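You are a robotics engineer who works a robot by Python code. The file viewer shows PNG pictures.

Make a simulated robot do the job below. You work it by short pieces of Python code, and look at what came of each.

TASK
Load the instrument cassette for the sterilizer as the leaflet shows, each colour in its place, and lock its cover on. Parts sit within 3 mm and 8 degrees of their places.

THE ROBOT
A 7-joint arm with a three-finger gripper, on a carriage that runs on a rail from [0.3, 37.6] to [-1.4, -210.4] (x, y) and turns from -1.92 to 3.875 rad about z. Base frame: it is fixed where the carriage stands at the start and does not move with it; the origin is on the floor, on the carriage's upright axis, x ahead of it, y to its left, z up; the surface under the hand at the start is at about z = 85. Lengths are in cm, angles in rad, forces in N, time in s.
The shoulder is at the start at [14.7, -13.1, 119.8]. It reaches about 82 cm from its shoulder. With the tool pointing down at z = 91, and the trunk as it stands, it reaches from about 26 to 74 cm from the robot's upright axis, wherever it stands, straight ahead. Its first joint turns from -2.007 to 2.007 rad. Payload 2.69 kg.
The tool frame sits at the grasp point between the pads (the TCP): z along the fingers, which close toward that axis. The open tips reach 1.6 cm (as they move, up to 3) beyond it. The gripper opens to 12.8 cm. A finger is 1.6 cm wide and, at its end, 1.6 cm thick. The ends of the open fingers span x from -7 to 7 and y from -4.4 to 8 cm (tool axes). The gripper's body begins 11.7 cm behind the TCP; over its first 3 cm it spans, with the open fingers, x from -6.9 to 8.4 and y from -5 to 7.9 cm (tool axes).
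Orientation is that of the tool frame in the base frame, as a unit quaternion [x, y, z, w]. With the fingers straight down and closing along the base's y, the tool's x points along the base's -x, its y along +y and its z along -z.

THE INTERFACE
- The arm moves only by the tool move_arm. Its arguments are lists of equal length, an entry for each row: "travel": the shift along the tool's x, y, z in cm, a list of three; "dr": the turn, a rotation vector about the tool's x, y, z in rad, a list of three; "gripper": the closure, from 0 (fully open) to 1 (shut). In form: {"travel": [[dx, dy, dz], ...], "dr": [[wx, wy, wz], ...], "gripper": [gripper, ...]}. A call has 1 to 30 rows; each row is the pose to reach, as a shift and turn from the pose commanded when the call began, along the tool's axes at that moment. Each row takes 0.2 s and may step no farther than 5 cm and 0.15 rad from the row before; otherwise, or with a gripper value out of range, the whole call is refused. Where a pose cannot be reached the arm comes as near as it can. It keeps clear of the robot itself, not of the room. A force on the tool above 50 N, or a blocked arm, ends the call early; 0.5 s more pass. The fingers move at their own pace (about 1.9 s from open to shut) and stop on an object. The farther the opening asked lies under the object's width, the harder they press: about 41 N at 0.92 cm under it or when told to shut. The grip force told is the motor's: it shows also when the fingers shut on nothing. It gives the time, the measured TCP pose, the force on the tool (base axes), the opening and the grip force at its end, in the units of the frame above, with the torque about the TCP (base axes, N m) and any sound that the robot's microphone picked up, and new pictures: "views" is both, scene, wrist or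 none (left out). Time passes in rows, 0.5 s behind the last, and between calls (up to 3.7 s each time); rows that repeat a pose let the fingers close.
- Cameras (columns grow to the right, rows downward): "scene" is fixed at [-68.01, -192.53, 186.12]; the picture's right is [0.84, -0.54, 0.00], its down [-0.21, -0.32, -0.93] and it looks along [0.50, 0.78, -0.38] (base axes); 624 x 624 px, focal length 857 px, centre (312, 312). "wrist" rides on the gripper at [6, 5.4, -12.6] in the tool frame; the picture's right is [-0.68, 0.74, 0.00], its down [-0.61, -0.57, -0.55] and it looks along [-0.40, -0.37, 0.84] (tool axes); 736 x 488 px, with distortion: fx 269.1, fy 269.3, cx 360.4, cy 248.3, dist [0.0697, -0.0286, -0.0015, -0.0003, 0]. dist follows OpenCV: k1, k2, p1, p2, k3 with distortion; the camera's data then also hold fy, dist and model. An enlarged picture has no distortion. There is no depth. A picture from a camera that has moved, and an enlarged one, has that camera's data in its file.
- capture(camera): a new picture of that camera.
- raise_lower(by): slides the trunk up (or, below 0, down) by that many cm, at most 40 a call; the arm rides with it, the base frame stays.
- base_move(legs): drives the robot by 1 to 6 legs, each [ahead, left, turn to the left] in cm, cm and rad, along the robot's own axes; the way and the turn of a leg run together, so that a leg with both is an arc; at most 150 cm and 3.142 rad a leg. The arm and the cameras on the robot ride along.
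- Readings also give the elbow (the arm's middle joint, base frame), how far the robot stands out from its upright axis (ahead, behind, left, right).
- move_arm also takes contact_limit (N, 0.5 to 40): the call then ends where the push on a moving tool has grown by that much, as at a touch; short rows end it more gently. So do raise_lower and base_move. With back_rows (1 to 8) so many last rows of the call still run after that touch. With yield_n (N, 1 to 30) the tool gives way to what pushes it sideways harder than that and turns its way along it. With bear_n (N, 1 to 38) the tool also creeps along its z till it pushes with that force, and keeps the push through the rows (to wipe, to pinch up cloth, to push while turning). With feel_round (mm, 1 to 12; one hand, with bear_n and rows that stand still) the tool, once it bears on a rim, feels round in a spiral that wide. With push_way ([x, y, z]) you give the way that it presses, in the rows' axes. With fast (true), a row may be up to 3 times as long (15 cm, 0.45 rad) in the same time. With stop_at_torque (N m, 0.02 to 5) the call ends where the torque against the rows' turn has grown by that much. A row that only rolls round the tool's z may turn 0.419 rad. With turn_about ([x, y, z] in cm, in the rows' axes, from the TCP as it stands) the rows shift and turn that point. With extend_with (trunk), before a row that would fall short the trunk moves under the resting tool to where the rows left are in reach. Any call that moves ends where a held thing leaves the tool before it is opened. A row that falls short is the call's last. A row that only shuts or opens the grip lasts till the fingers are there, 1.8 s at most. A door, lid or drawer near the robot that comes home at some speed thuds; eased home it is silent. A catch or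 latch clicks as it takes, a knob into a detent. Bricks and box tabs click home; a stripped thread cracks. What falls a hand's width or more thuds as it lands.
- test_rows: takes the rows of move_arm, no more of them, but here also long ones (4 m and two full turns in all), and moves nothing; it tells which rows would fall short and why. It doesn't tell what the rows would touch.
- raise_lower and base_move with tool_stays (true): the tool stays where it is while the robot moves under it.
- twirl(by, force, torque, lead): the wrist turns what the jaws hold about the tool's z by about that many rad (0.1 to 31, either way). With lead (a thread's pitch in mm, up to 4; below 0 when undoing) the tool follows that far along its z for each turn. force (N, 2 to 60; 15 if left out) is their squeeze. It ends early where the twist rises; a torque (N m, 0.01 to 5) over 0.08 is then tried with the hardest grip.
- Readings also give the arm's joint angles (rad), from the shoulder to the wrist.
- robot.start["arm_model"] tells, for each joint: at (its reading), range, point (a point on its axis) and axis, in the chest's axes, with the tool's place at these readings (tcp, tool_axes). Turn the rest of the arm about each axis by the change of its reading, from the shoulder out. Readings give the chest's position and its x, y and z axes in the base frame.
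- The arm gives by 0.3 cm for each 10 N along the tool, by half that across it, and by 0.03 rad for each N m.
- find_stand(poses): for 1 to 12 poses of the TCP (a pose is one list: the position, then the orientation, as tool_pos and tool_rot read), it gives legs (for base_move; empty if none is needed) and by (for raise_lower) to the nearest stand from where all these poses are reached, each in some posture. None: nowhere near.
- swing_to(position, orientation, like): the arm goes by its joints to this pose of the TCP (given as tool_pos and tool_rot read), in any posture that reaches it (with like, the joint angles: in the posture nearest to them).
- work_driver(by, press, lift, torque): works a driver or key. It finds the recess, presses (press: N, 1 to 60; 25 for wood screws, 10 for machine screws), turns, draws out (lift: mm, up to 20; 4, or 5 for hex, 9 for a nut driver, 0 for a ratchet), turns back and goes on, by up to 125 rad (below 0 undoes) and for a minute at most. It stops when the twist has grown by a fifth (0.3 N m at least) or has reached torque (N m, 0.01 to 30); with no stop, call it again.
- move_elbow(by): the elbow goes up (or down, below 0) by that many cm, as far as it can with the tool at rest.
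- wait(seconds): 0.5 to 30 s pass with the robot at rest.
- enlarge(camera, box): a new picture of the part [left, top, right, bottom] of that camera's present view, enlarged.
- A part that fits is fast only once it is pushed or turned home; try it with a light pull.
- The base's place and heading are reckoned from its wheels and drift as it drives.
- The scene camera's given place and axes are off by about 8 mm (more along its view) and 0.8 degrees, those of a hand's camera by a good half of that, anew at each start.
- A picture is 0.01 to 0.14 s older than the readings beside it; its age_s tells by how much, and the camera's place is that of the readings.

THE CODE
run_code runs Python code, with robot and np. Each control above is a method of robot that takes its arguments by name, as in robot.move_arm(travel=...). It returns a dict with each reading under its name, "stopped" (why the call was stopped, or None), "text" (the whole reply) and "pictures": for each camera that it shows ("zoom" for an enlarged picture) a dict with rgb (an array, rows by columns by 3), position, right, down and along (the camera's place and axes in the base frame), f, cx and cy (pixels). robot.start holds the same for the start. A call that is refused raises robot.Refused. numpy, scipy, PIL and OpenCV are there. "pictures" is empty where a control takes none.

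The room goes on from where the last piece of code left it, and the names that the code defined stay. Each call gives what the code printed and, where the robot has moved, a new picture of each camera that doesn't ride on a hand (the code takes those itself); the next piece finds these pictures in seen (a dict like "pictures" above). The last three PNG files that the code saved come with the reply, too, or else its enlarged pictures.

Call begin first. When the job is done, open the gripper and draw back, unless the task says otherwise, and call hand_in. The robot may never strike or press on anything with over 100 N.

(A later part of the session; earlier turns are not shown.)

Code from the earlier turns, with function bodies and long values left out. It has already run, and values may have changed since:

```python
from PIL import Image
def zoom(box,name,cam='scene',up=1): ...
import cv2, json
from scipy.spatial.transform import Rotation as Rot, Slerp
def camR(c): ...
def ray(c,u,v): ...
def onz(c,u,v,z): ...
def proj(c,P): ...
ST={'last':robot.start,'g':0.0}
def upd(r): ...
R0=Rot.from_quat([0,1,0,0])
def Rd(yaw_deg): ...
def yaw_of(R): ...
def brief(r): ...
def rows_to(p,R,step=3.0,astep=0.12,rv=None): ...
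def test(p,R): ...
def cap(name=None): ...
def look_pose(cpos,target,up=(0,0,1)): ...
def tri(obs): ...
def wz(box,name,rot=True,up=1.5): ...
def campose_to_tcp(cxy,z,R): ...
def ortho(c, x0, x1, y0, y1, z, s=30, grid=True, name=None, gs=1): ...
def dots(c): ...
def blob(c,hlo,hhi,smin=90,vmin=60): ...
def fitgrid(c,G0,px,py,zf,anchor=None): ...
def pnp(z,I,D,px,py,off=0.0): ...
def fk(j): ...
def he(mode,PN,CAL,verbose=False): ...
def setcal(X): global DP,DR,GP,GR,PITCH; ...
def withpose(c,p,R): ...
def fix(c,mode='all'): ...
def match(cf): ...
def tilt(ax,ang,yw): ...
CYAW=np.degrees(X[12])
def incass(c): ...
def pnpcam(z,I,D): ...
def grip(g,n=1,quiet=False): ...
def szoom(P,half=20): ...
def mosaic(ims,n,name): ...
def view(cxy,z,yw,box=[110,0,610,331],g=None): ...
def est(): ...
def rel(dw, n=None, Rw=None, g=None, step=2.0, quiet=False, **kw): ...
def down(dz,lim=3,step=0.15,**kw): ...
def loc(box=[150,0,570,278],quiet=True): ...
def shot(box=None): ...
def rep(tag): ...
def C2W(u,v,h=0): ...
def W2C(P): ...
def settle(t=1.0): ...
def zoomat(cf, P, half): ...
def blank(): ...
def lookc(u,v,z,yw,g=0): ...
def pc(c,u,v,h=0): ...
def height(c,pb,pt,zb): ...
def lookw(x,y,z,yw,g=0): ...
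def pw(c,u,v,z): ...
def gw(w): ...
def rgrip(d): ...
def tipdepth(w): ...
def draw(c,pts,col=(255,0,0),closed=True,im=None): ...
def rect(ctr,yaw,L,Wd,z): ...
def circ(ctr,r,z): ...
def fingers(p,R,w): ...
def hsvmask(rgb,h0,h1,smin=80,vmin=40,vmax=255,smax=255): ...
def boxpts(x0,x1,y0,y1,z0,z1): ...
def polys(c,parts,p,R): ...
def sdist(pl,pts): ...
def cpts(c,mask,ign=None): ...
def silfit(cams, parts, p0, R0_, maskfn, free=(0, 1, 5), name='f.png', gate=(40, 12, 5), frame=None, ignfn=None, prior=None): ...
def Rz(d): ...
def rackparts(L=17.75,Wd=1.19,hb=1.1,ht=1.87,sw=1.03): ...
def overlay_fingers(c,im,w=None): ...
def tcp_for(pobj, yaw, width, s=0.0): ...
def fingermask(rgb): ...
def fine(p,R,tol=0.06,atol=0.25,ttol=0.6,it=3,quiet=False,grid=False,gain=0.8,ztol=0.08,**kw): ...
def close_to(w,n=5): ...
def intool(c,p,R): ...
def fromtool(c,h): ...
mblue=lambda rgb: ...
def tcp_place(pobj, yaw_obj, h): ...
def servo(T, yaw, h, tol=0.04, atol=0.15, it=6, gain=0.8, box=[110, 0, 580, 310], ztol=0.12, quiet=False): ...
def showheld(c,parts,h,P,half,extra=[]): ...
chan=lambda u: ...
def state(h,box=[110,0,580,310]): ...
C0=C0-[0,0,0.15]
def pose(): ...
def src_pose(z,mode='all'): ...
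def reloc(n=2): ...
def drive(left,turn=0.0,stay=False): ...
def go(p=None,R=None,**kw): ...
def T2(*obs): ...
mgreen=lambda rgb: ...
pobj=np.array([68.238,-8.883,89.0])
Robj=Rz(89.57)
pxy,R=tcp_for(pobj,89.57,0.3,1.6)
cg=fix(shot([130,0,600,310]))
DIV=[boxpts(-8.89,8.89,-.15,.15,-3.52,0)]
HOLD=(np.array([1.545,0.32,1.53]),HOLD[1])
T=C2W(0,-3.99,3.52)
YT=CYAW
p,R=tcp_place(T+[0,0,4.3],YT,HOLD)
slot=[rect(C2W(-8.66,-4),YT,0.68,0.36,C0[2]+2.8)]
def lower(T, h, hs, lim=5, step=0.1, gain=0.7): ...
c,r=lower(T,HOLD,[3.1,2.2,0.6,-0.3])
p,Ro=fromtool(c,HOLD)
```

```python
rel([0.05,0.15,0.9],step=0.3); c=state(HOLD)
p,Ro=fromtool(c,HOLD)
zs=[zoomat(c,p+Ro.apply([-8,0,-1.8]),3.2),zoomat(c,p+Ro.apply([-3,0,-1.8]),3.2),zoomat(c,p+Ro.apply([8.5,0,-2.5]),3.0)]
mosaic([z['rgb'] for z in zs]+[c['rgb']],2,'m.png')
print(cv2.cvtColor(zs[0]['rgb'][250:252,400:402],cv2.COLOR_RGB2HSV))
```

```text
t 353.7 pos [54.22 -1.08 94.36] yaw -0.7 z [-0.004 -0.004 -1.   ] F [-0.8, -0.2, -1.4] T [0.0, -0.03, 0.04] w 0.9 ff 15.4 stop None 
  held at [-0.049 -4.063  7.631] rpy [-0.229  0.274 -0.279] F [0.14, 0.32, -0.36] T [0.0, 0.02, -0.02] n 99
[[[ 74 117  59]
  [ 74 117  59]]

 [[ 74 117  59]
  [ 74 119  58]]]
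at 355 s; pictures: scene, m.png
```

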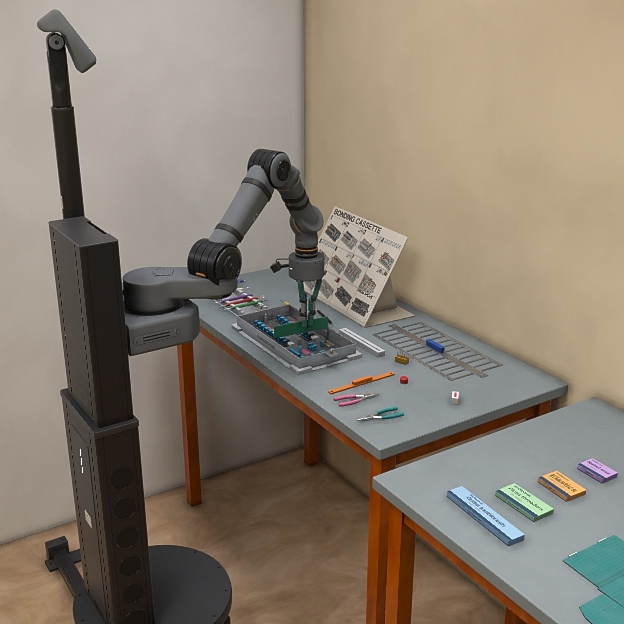

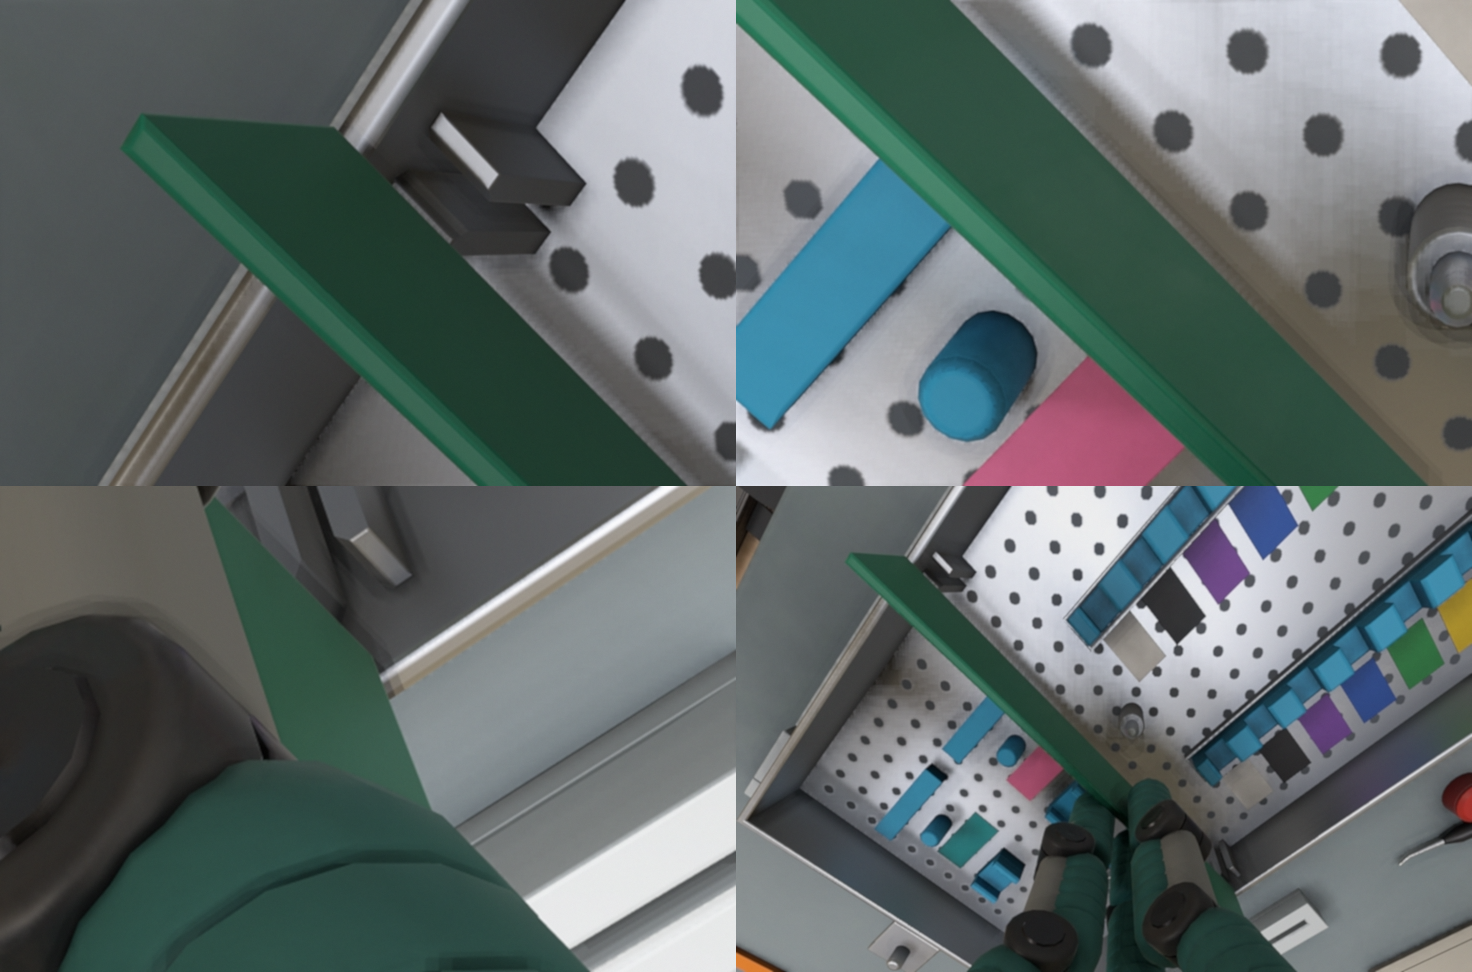

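```python
def on_tool_plane(c,u,v,axis,val):
    o=c['R'].inv().apply(c['position']-c['p']); d=c['R'].inv().apply(ray(c,u+.5,v+.5)); return o+d*(val-o[axis])/d[axis]
for yy in (0.44,0.467,0.49):
    nt=on_tool_plane(zs[0],141,114,1,yy); nb=on_tool_plane(zs[0],335,128,1,yy); fb=on_tool_plane(zs[2],373,657-486,1,yy); nt2=on_tool_plane(zs[0],122,150,1,yy-.3)
    mb=on_tool_plane(zs[1],1430-736,485,1,yy)
    print(yy,nt,nt2,nb,mb,fb,'len',np.linalg.norm(nb-fb),'h',np.linalg.norm(nt-nb),'pitch',np.degrees(np.arctan2(nb[2]-fb[2],nb[0]-fb[0])),np.degrees(np.arctan2(nb[0]-nt[0],nb[2]-nt[2])))
    print('   in cassette',W2C(c['p']+c['R'].apply(nb)),W2C(c['p']+c['R'].apply(fb)))
for h_ in (3.6,3.7,3.8): print('rim',h_,[pc(zs[0],u,v,h_)[0] for u,v in ((467,2),(455,2),(420,2))],[pc(zs[2],u,v-486,h_)[0] for u,v in ((500,598),(500,610),(500,625))])
```

```text
0.44 [10.452  0.44   1.249] [10.451  0.14   1.277] [10.562  0.44   4.691] [0.547 0.44  5.03 ] [-7.227  0.44   5.189] len 17.79573122654408 h 3.4442267507487045 pitch -1.601610639134176 1.8333669088917242
   in cassette [-9.08  -3.914  4.511] [ 8.706 -3.998  3.932]
0.467 [10.421  0.467  1.169] [10.422  0.167  1.202] [10.531  0.467  4.591] [0.576 0.467 4.927] [-7.151  0.467  5.085] len 17.688912961181234 h 3.4235528979944827 pitch -1.6016106391341818 1.8333669088917377
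   in cassette [-9.048 -3.887  4.611] [ 8.631 -3.97   4.036]
0.49 [10.395  0.49   1.101] [10.398  0.19   1.138] [10.504  0.49   4.505] [0.6  0.49 4.84] [-7.087  0.49   4.997] len 17.597919624020285 h 3.4059418382408833 pitch -1.6016106391341787 1.8333669088917286
   in cassette [-9.021 -3.864  4.696] [ 8.567 -3.946  4.124]
rim 3.6 [np.float64(-9.058209402091638), np.float64(-9.131734074642923), np.float64(-9.346200731566235)] [np.float64(9.173929514932807), np.float64(9.278761924811496), np.float64(9.41075173457451)]
rim 3.7 [np.float64(-9.028210477151193), np.float64(-9.101317556348206), np.float64(-9.314566120792675)] [np.float64(9.100376532986493), np.float64(9.204613532968631), np.float64(9.335853688697485)]
rim 3.8 [np.float64(-8.998211552210755), np.float64(-9.07090103805349), np.float64(-9.282931510019115)] [np.float64(9.026823551040202), np.float64(9.130465141125782), np.float64(9.26095564282048)]
at 355 s; pictures: none, as the robot has not moved
```

```python
a=np.radians(1.65); M=np.array([[-np.cos(a),0,np.sin(a)],[0,1,0],[-np.sin(a),0,-np.cos(a)]]).T
HOLD=(np.array([1.667,0.305,4.94]),Rot.from_matrix(M)); DIV=[boxpts(-8.9,8.9,-.15,.15,0,3.45)]
def servo(T,yaw,h,tol=0.05,atol=0.25,ttol=0.45,it=5,gain=0.8,box=[110,0,580,310],ztol=0.12,quiet=False,Rt=None):
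    for k in range(it+1):
        settle(1.0); c=loc(box); p,Ro=fromtool(c,h); d=np.array(T)-p; a=np.degrees(((Rz(yaw) if Rt is None else Rt)*Ro.inv()).as_rotvec()); need=np.abs(a)>[ttol,ttol,atol]
        if not quiet: print('  servo',k,'err',d,a,c['n'])
        if (np.abs(d[:2]).max()<tol and not need.any() and abs(d[2])<ztol) or k==it: break
        a=a*need*np.where(np.abs(a)>1,0.95,0.7)
        r=rel(d*gain,Rw=Rot.from_rotvec(np.radians(a)),quiet=True,contact_limit=6,turn_about=[float(v) for v in h[0]])
        if r['stopped']: brief(r); break
    return c
T=C2W(0,-3.99,0)
c=servo(T+[0,0,4.15],YT,HOLD)
c,r=lower(T,HOLD,[3.2],lim=2.5,step=0.07)
p,Ro=fromtool(c,HOLD)
mosaic([showheld(c,DIV,HOLD,p+Ro.apply([-8,0,1]),3.2,slot),showheld(c,DIV,HOLD,p+Ro.apply([8.5,0,0.5]),3.2)],2,'m.png')
```

```text
servo 0 err [ 0.187  0.1   -0.072] [ 0.204 -1.908  0.264] 99
  servo 1 err [-0.062 -0.118 -0.05 ] [ 0.191 -0.105 -0.229] 103
  servo 2 err [-0.008 -0.03   0.052] [ 0.177 -0.097 -0.234] 103
t 361.7 pos [54.3  -1.18 93.36] yaw -0.2 z [ 0.026 -0.004 -1.   ] F [0.0, 0.4, -0.3] T [0.02, 0.0, 0.0] w 0.9 ff 15.9 stop None 
  held at [-0.013 -4.107  3.199] rpy [-0.19   0.072  0.236] F [0.07, -0.01, 0.11] T [-0.01, 0.02, 0.01] n 99
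at 363 s; pictures: scene, m.png
```

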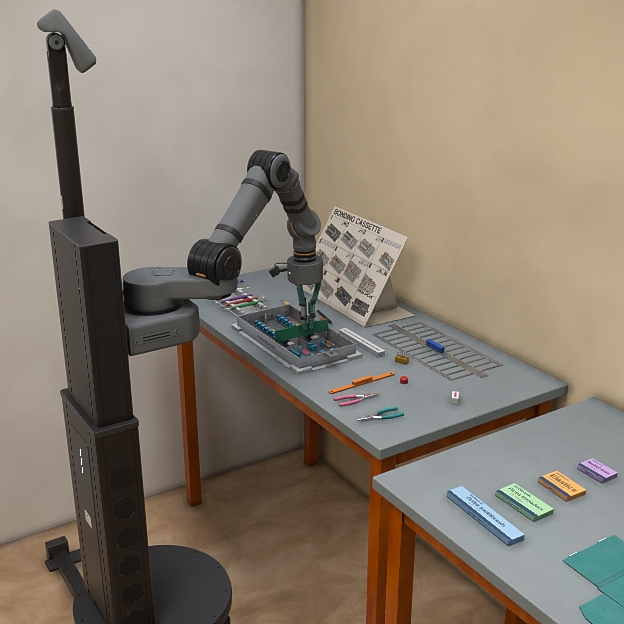

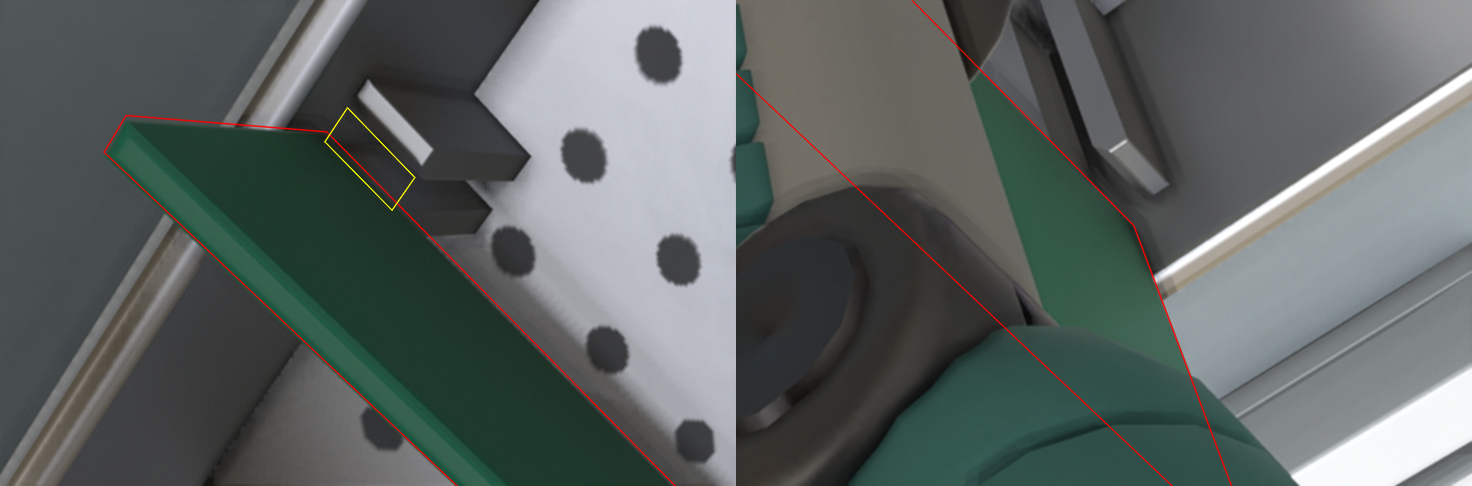

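```python
c=servo(T+[0,0,3.1],YT,HOLD,tol=0.05,atol=0.3,it=3)
c,r=lower(T,HOLD,[2.3],lim=3,step=0.07)
if not r['stopped']: c,r=lower(T,HOLD,[0.7,-0.3],lim=7,step=0.08)
p,Ro=fromtool(c,HOLD)
mosaic([showheld(c,DIV,HOLD,p+Ro.apply([-8,0,2]),3.2,slot),c['rgb']],2,'m.png')
```

```text
servo 0 err [ 0.012  0.118 -0.098] [ 0.191 -0.073 -0.233] 101
  servo 1 err [ 0.095  0.066 -0.092] [ 0.178 -0.067 -0.239] 101
  servo 2 err [ 0.045 -0.017  0.042] [ 0.175 -0.081 -0.235] 106
t 369.0 pos [54.18 -1.08 92.52] yaw -0.2 z [ 0.028 -0.004 -1.   ] F [-0.8, -1.0, -0.2] T [-0.04, 0.0, -0.04] w 0.9 ff 15.4 stop None 
  held at [-0.018 -3.966  2.346] rpy [-0.177  0.064  0.234] F [-0.13, -0.13, -0.21] T [0.0, -0.02, -0.01] n 97
t 374.2 pos [54.24 -1.09 91.14] yaw -0.2 z [ 0.028 -0.004 -1.   ] F [-3.3, -0.4, 1.5] T [0.01, -0.01, -0.02] w 0.9 ff 15.9 stop None 
  held at [-0.034 -4.003  0.758] rpy [-0.207  0.11   0.184] F [-3.46, 0.1, 0.72] T [0.02, -0.02, -0.02] n 89
t 378.2 pos [54.24 -1.12 90.37] yaw -0.3 z [ 0.03  -0.004 -1.   ] F [-4.0, -0.6, 2.5] T [0.02, -0.12, 0.02] w 0.9 ff 15.5 stop stopped in row 13: the force on the tool changed by as much as was asked; the commanded pose now lies on the row's line, as far along as the tool got 
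  held at [-0.016 -3.967  0.084] rpy [-0.241 -0.048  0.106] F [-3.37, 0.37, 2.27] T [0.01, -0.05, -0.02] n 87
at 379 s; pictures: scene, m.png
```

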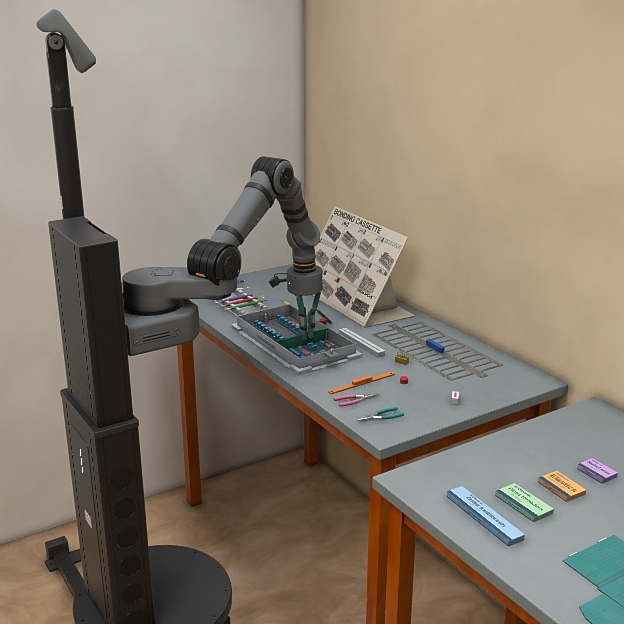

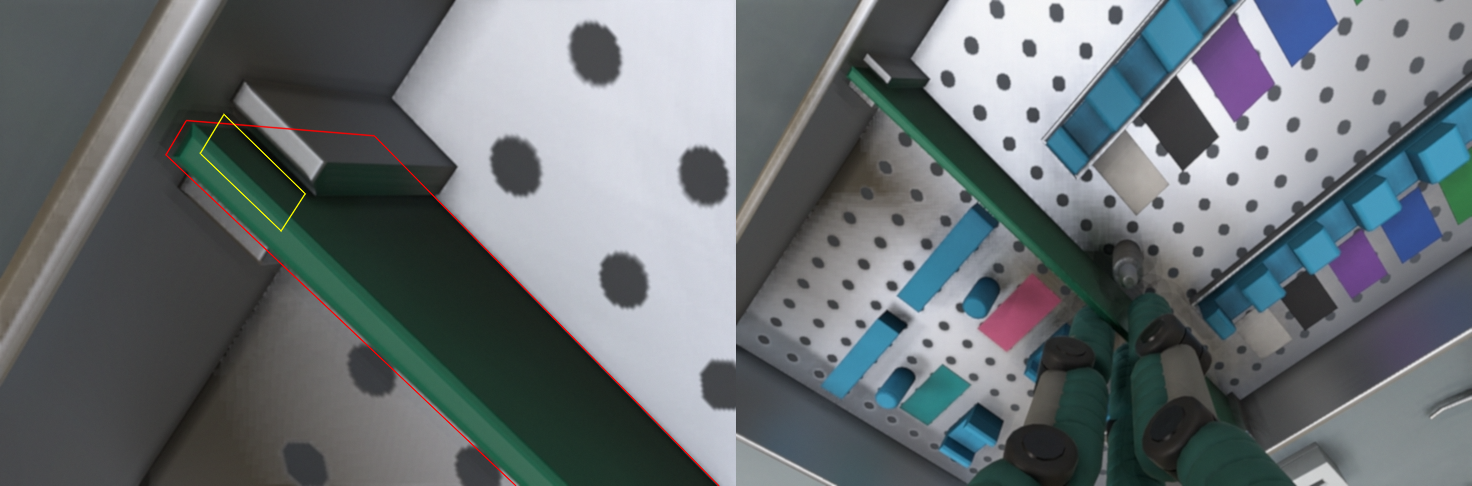

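```python
rel([-0.12,0,0],contact_limit=5); c=state(HOLD)
r=down(0.5,lim=10,step=0.05); c=state(HOLD)
```

```text
t 379.3 pos [54.24 -1.12 90.37] yaw -0.3 z [ 0.03  -0.004 -1.   ] F [-3.9, 0.0, 2.2] T [-0.02, -0.06, -0.01] w 0.9 ff 15.6 stop None 
  held at [-0.016 -3.967  0.084] rpy [-0.241 -0.032  0.107] F [-3.43, 0.01, 1.93] T [-0.01, -0.03, 0.01] n 89
t 382.6 pos [54.28 -1.13 90.37] yaw -0.3 z [ 0.028 -0.004 -1.   ] F [-1.5, 0.1, 1.7] T [0.02, 0.0, -0.04] w 0.9 ff 15.5 stop stopped in row 10: the force on the tool changed by as much as was asked; the commanded pose now lies on the row's line, as far along as the tool got 
  held at [-0.021 -3.97   0.085] rpy [-0.212  0.018  0.072] F [-0.18, -0.24, 2.14] T [-0.01, 0.04, -0.03] n 88
at 383 s; pictures: scene, 620_zoom.png, 623_zoom.png
```

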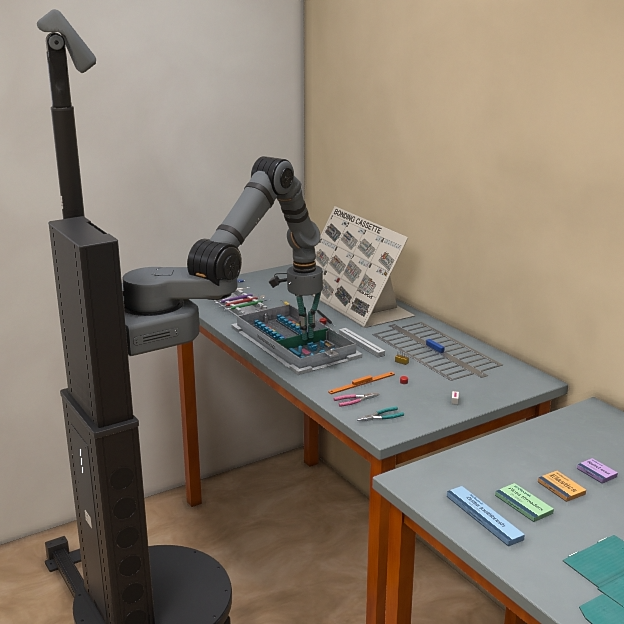

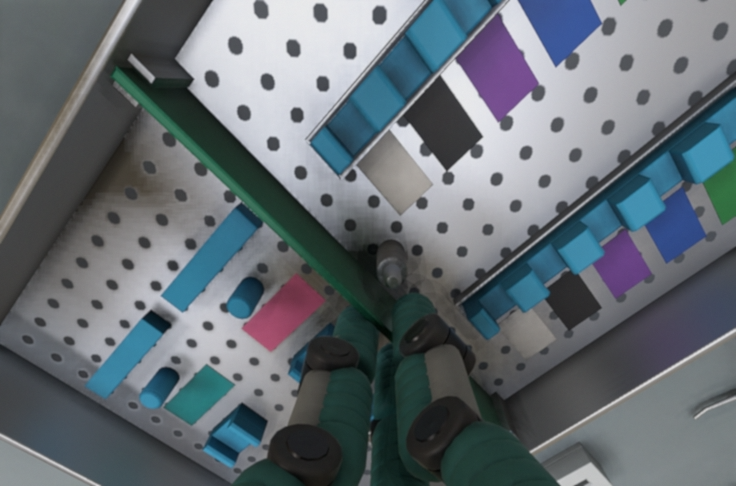

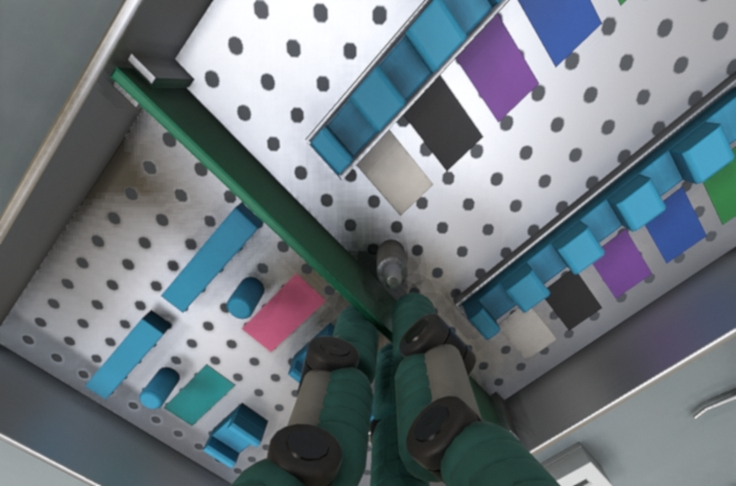

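```python
close_to(1.9,3); rel([0,0,3],step=0.5,contact_limit=4); rel([0,0,3],quiet=True)
c=lookc(0,-13,97,132.6); z1=zoomat(c,C2W(0,-4,1.5),11)
c=lookc(0,6,97,-47.4); z2=zoomat(c,C2W(0,-4,1.5),11)
p2,R2=silfit([z1,z2],DIV,C2W(0,-4,0),Rz(CYAW),lambda rgb: hsvmask(rgb,66,80,90,20),free=(0,1,2,4,5),gate=(10,5,3),ignfn=lambda rgb: hsvmask(rgb,81,91,85,15,135)); print(W2C(p2))
```

```text
t 384.4 pos [54.31 -0.98 90.25] yaw -0.3 z [ 0.028 -0.004 -1.   ] F [0.2, -0.3, -0.1] T [0.0, -0.03, -0.03] w 1.9 ff 0.3 stop None 
t 386.5 pos [54.3  -1.1  93.37] yaw -0.3 z [ 0.028 -0.004 -1.   ] F [-0.8, 0.2, 0.9] T [0.0, -0.01, -0.01] w 1.88 ff 0.0 stop None 
loc n 105 corr [-0.063  0.04   0.036] [ 0.027  0.022 -0.061]
loc n 108 corr [-0.028 -0.013 -0.017] [ 0.039  0.016 -0.055]
fit [52.899 -0.755 85.377] rpy [ 0.     0.079 -0.367] n [598, 517] med|e| 0.47 bias -1.50
[ 0.085 -3.999  0.074]
at 400 s; pictures: scene, f.png
```

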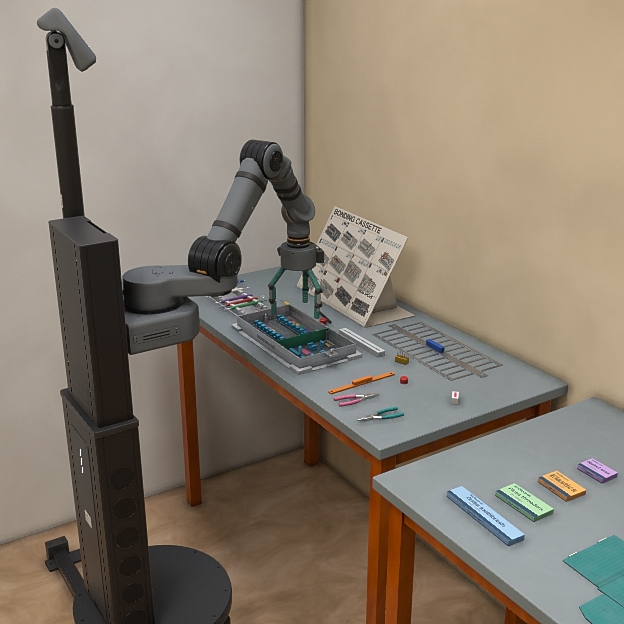

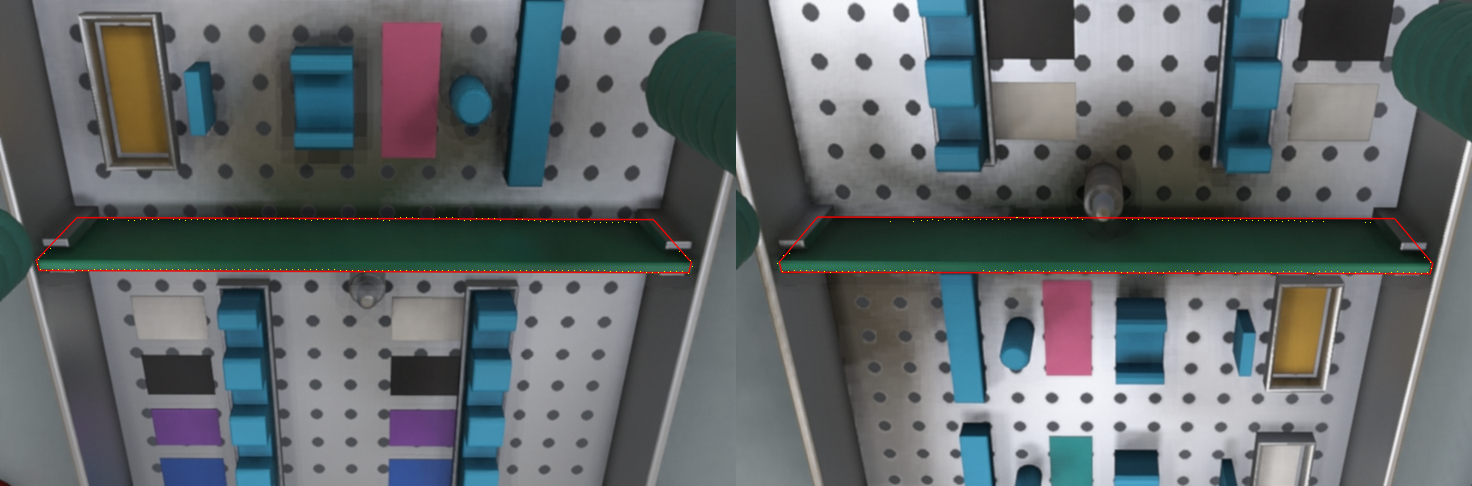

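```python
go([54,-5,100],Rd(42.6),quiet=True)
drive(33)
c=lookc(-5,-8,99,42.6); c=reloc(1)
go([54,20,100],Rd(42.6),quiet=True)
c=lookw(53.5,29,96,132.6)
I1=[zoomat(c,[53.3,36,87],11),zoomat(c,[60,33.5,87],3.5),zoomat(c,[47,33.5,87],3.5)]
c=lookw(45,35,96,42.6)
I2=[zoomat(c,[53.3,36,87],11),zoomat(c,[60,33.5,87],3.5),zoomat(c,[47,33.5,87],3.5)]
mosaic([a['rgb'] for ab in zip(I1,I2) for a in ab],2,'m.png')
```

```text
t 406.1 pos [ 54.16  27.38 100.07] yaw 42.3 z [ 0.003 -0.001 -1.   ] F [0.0, 0.6, -0.3] T [0.01, 0.0, -0.02] w 12.8 ff 0.2 stop None 
[0.3, 25.9, -0.008] [0.586, -0.888, 0.559, 1.843, -0.229, 0.859, -0.67]
loc n 97 corr [-0.089  0.068  0.007] [-0.045 -0.018 -0.071]
reloc 96 [-5. -9.] [ 7. 12.] [-0.093  0.067  0.009] [-0.042 -0.033 -0.07 ] drift [-0.101  0.173  0.   ] -0.07968334766091313
at 421 s; pictures: scene, m.png
```

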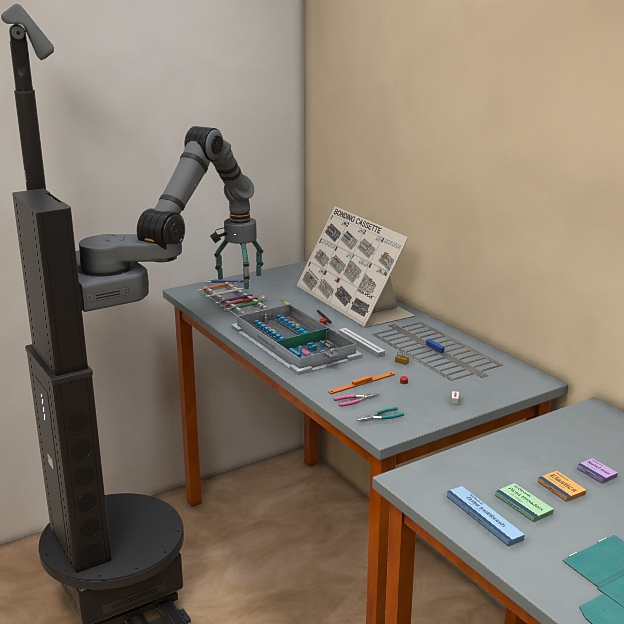

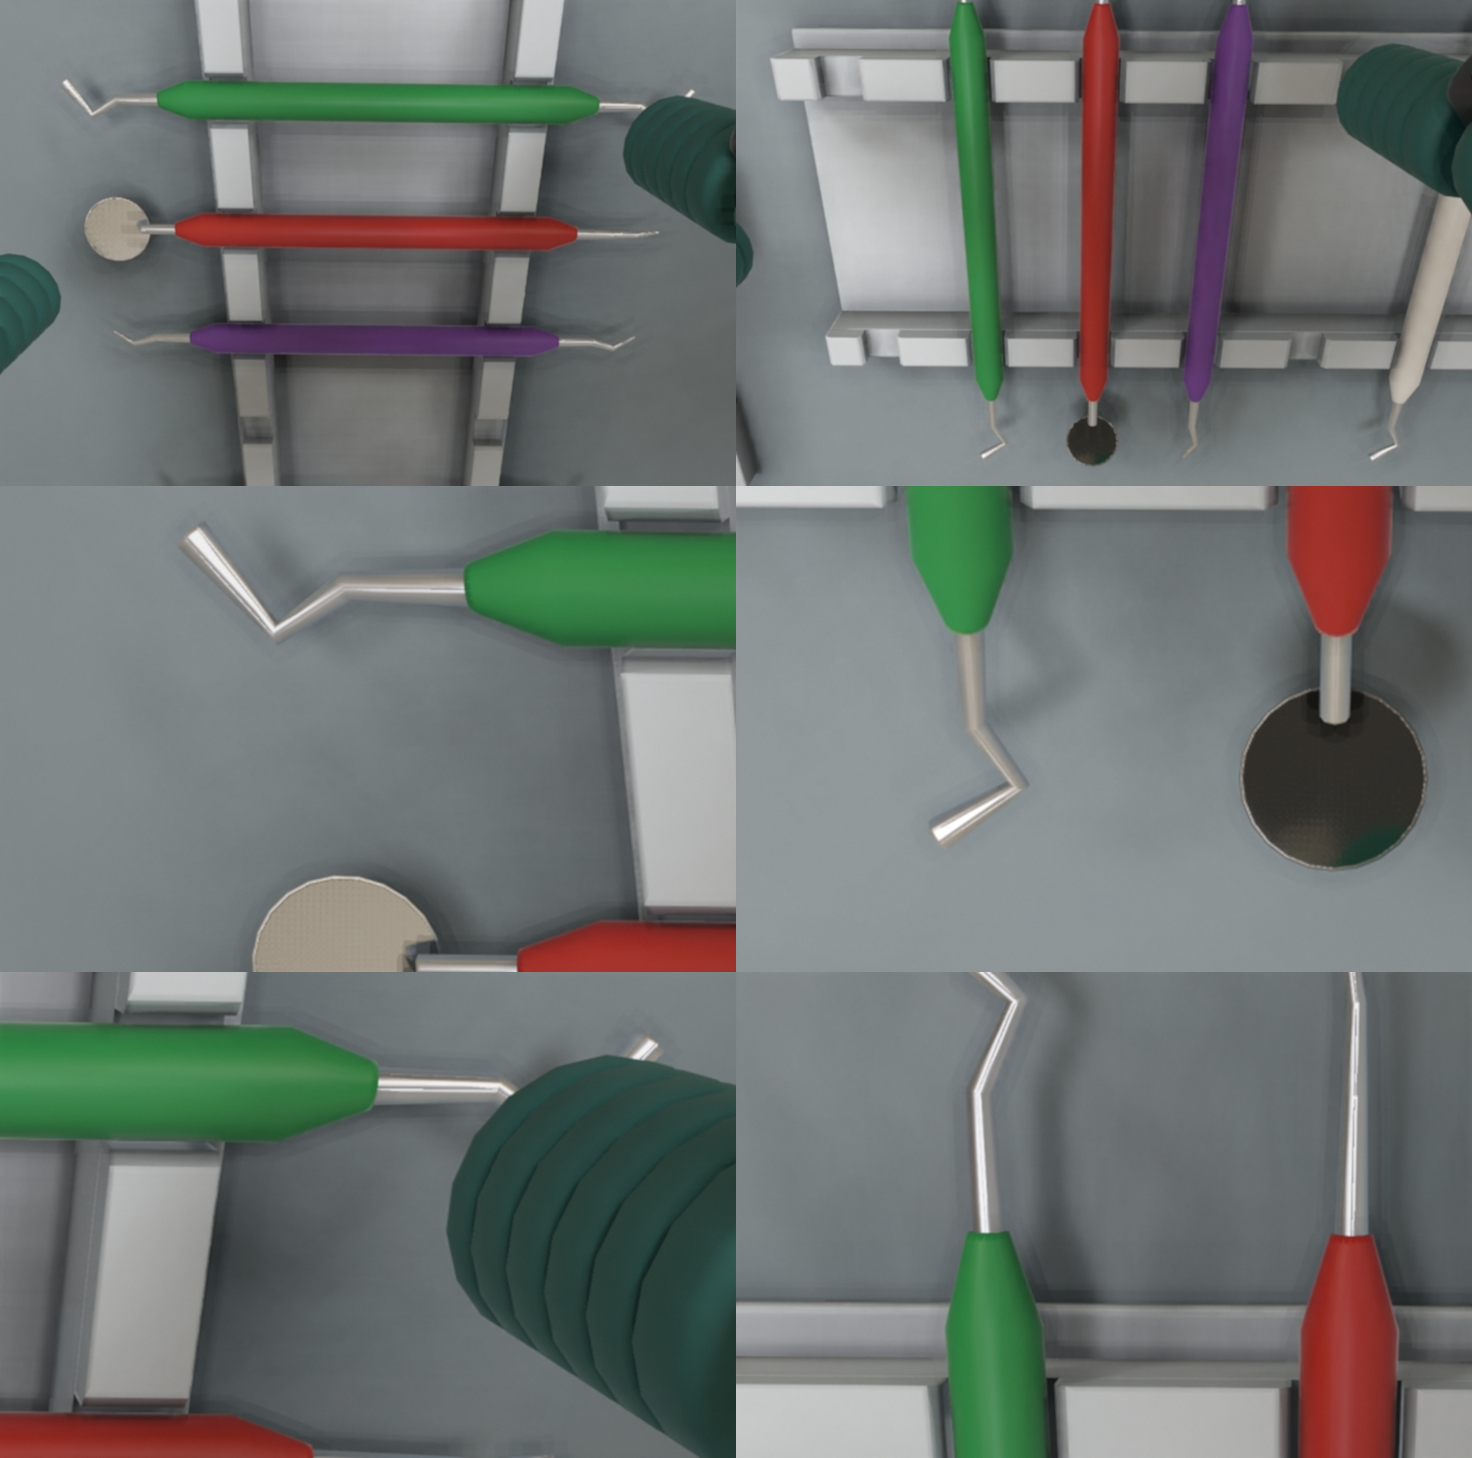

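```python
a=T2((I1[1],465,585-486),(I2[1],967-736,635-486)); b=T2((I1[2],378,1085-972),(I2[2],988-736,1232-972)); print(np.linalg.norm(a-b),(a+b)/2)
T2((I1[1],277,636-486),(I2[1],1024-736,787-486)); T2((I1[1],190,536-486),(I2[1],936-736,837-486))
T2((I1[1],517,968-486),(I2[1],1337-736,637-486))
def rodparts(L=11.6,r=0.475,tl=0.9,r2=0.19):
    an=np.linspace(0,2*np.pi,25)[:-1]
    return [np.array([[x,rr*np.cos(t),rr*np.sin(t)] for x,rr in ((-L/2,r2),(-L/2+tl,r),(L/2-tl,r),(L/2,r2)) for t in an])]
MASK=dict(red=lambda rgb:hsvmask(rgb,172,6,110,30),green=lambda rgb:hsvmask(rgb,55,72,90,25),purple=lambda rgb:hsvmask(rgb,130,155,70,20),orange=lambda rgb:hsvmask(rgb,7,17,110,40),yellow=lambda rgb:hsvmask(rgb,19,32,100,40),blue=lambda rgb:hsvmask(rgb,106,122,100,20),black=lambda rgb:hsvmask(rgb,0,179,0,0,62),white=lambda rgb:hsvmask(rgb,5,25,10,120,smax=60))
for r_ in (0.45,0.475,0.5):
    ROD=rodparts(np.linalg.norm(a-b),r_)
    p2,R2=silfit([I1[1],I1[2],I2[1],I2[2]],ROD,(a+b)/2,Rz(0),MASK['green'],free=(0,1,2,5),gate=(20,8,4))
```

```text
[58.857 32.296 87.126] 0.8
[47.153 32.413 87.129] 1.1
11.704755686076643 [53.005 32.354 87.128]
[60.654 32.725 87.033] 0.4
[61.193 31.877 87.142] 3.7
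[58.896 35.707 87.116] 0.7
fit [52.96  32.357 87.124] rpy [ 0.    0.   -0.52] n [285, 370, 137, 178] med|e| 0.69 bias -0.18
fit [52.972 32.358 87.144] rpy [ 0.     0.    -0.499] n [286, 374, 141, 190] med|e| 0.77 bias -2.88
fit [52.981 32.358 87.172] rpy [ 0.     0.    -0.476] n [268, 376, 144, 159] med|e| 0.87 bias -5.67
at 421 s; pictures: f.png
```

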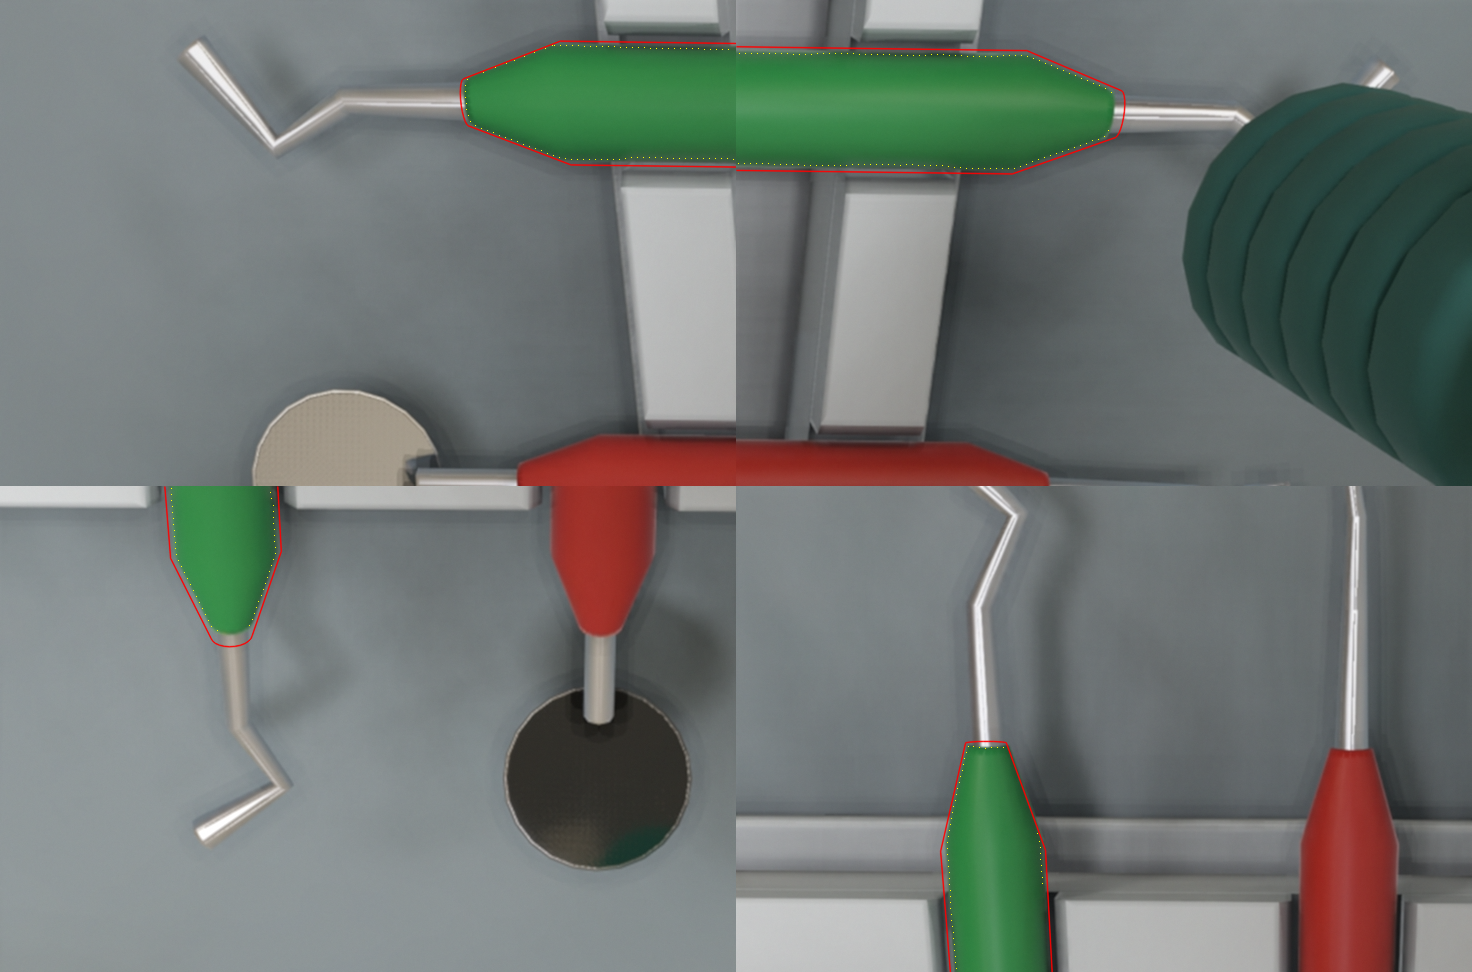

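```python
ROD=rodparts(11.62,0.46,0.85,0.18); RD=0.92
go([54,36,100],Rd(90),quiet=True)
drive(-16)
c=lookc(-2,-10,99,90); c=reloc(1)
go([53,25,100],Rd(135),quiet=True)
print(ST['last']['joint angles'])
print(test([53,18,89.5],Rd(179.5)),test([53,36.2,89.5],Rd(179.5)))
```

```text
t 424.6 pos [54.01 20.01 99.99] yaw 90.2 z [ 0.001  0.001 -1.   ] F [-0.5, 0.1, -0.3] T [0.02, -0.04, 0.01] w 12.8 ff 0.1 stop None 
[0.1, 9.58, -0.007] [0.496, -0.981, 0.62, 1.747, -0.236, 0.899, -1.333]
loc n 116 corr [ 0.047 -0.108  0.01 ] [-0.07  -0.032 -0.029]
reloc 111 [-6. -9.] [ 7. 16.] [ 0.049 -0.108  0.012] [-0.07  -0.022 -0.027] drift [-0.051  0.092  0.   ] -0.10656921501519721
[0.414, -1.014, 0.653, 1.679, -0.257, 0.949, -2.011]
every row is in reach every row is in reach
at 430 s; pictures: scene, 661_zoom.png, 662_zoom.png
```

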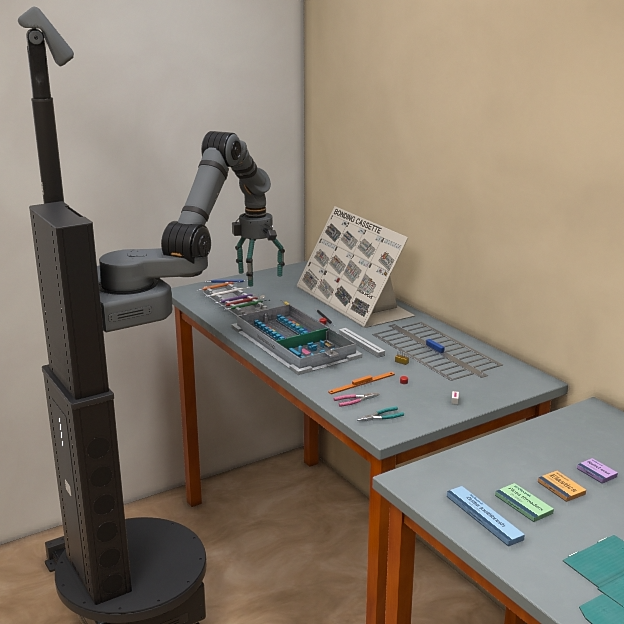

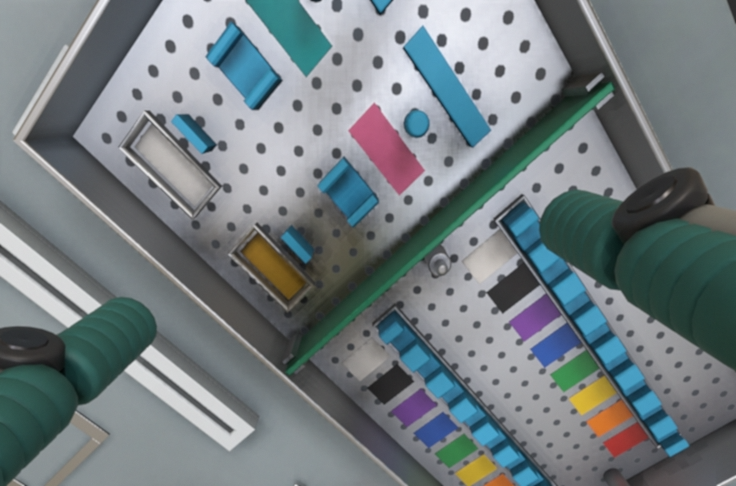

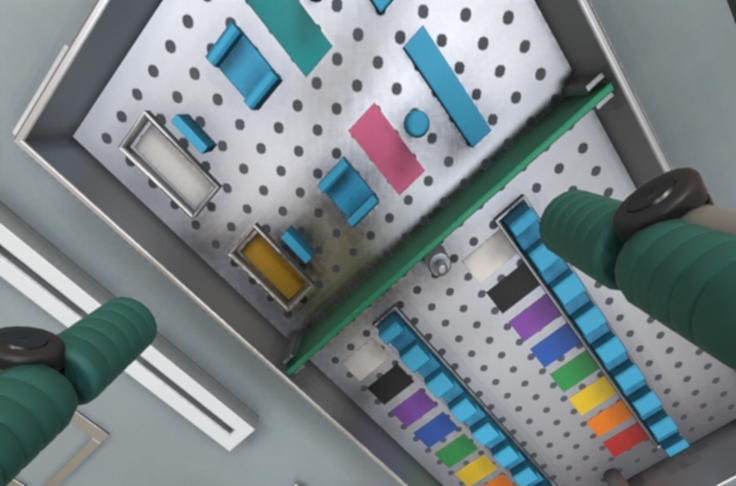

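```python
def blankpng(): pass
def hover_rod(col,pobj,yaw,w=2.7,dz=1.1,s=0.0,ztop=97,free=(0,1,5)):
    pxy,R=tcp_for(pobj,yaw,RD,s); zt=pobj[2]+dz+tipdepth(w)
    go([*pxy,ztop],R,g=gw(w),quiet=True); settle(0.5); go([*pxy,zt],R,step=0.8,contact_limit=4,quiet=True); fine([*pxy,zt],R,tol=0.15,it=2,quiet=True)
    c=fix(shot([170,40,520,271]))
    p2,R2=silfit([c],ROD,pobj,Rz(yaw),MASK[col],free=free,gate=(30,10,4),prior=[1,1,0.3])
    Image.fromarray(overlay_fingers(c,np.array(Image.open('f.png')))).save('f.png')
    return p2,R2
pobj,Robj=hover_rod('red',np.array([53.03,35.77,87.12]),179.5)
print(ST['last']['joint angles'])
```

```text
fit [53.124 35.643 87.12 ] rpy [  0.     0.   179.54] n [177] med|e| 0.36 bias -1.26
[0.206, -0.97, 0.956, 1.464, -0.229, 0.845, -2.594]
at 438 s; pictures: scene, f.png
```

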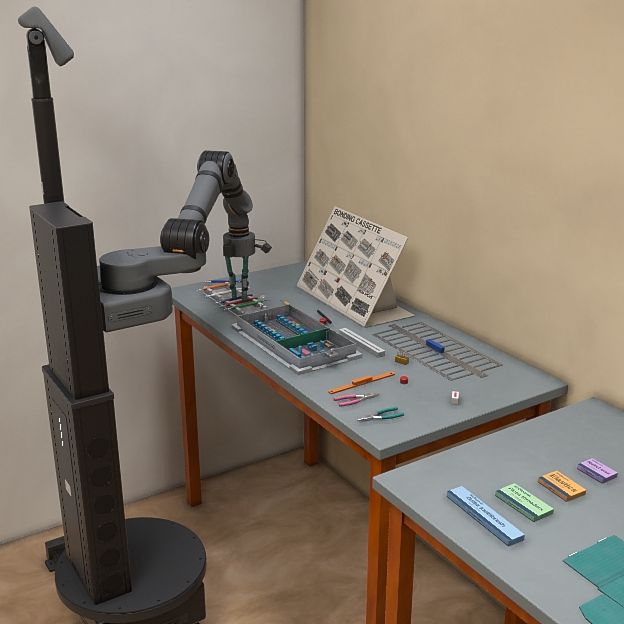

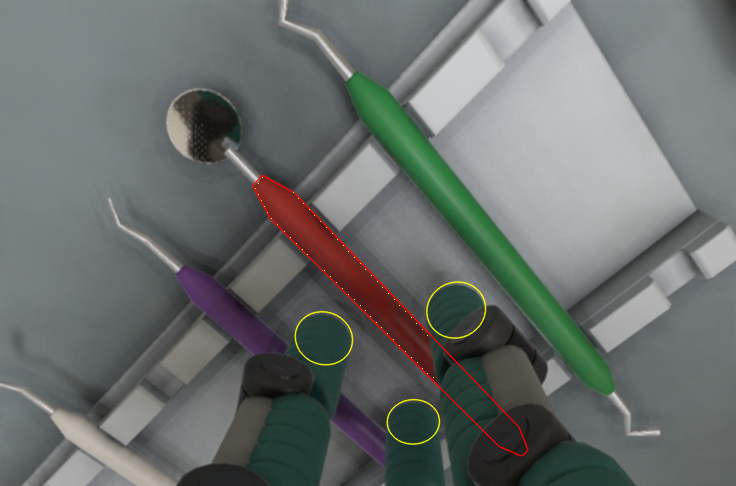

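```python
def grab_rod(col,pobj,yaw,e=0.45,s=0.0,wc=1.35,lift=7):
    pxy,R=tcp_for(pobj,yaw,RD,s); zt=pobj[2]-e+tipdepth(1.76)
    r=go([*pxy,zt+0.1],R,step=0.25,contact_limit=3)
    if r['stopped']: print('touched on the way'); return None
    fine([*pxy,zt],R,tol=0.08,it=2,contact_limit=4)
    r=close_to(wc); settle(0.8); print('F',ST['last'].get('mean force'))
    c=fix(shot([170,40,520,271])); h=intool(c,pobj,Rz(yaw)); 
    # the fingers fix the side place; the picture gives the place along the handle and the depth
    h=(np.array([h[0][0],rgrip(RD)/4-0.01,h[0][2]]),R0.inv())
    rel([0,0,1.5],step=0.3,contact_limit=8,quiet=True); settle(0.5)
    c=fix(shot([170,40,520,271])); p2,R2=silfit([c],ROD,*fromtool(c,h),MASK[col],free=(0,2,4),gate=(20,8,4),prior=[0.5,0.3,0.2])
    h2=intool(c,p2,R2); print('hold',h[0],h2[0],(R0*h2[1]).as_euler('xyz',degrees=True))
    if lift: rel([0,0,lift-1.5],step=1.5,contact_limit=8)
    return h,h2
h1,h2=grab_rod('red',np.array([53.1,35.67,87.12]),179.54)
```

```text
t 439.4 pos [53.25 36.09 89.72] yaw 179.5 z [ 0.004 -0.002 -1.   ] F [-0.5, 0.2, 0.6] T [0.05, 0.01, 0.01] w 2.73 ff 0.1 stop None 
  fine 0 err [-0.119 -0.014 -0.104] [-0.01   0.249  0.03 ] 
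  fine 1 err [ 0.041 -0.004 -0.007] [0.012 0.235 0.1  ] 
t 443.7 pos [53.02 36.07 89.59] yaw 179.5 z [ 0.004 -0.002 -1.   ] F [0.5, 0.5, 0.2] T [-0.05, 0.0, 0.0] w 1.71 ff 12.8 stop None 
F [-0.19, 0.17, 0.2]
fit [53.189 35.802 88.661] rpy [  0.022   0.818 179.505] n [146] med|e| 0.43 bias -0.91
hold [0.025 0.41  2.518] [0.055 0.41  2.536] [0.    0.583 0.   ]
t 449.0 pos [52.98 36.07 96.55] yaw 179.5 z [ 0.004 -0.002 -1.   ] F [0.6, 0.4, -0.4] T [0.0, 0.04, 0.01] w 1.71 ff 12.8 stop None
at 449 s; pictures: scene, f.png
```

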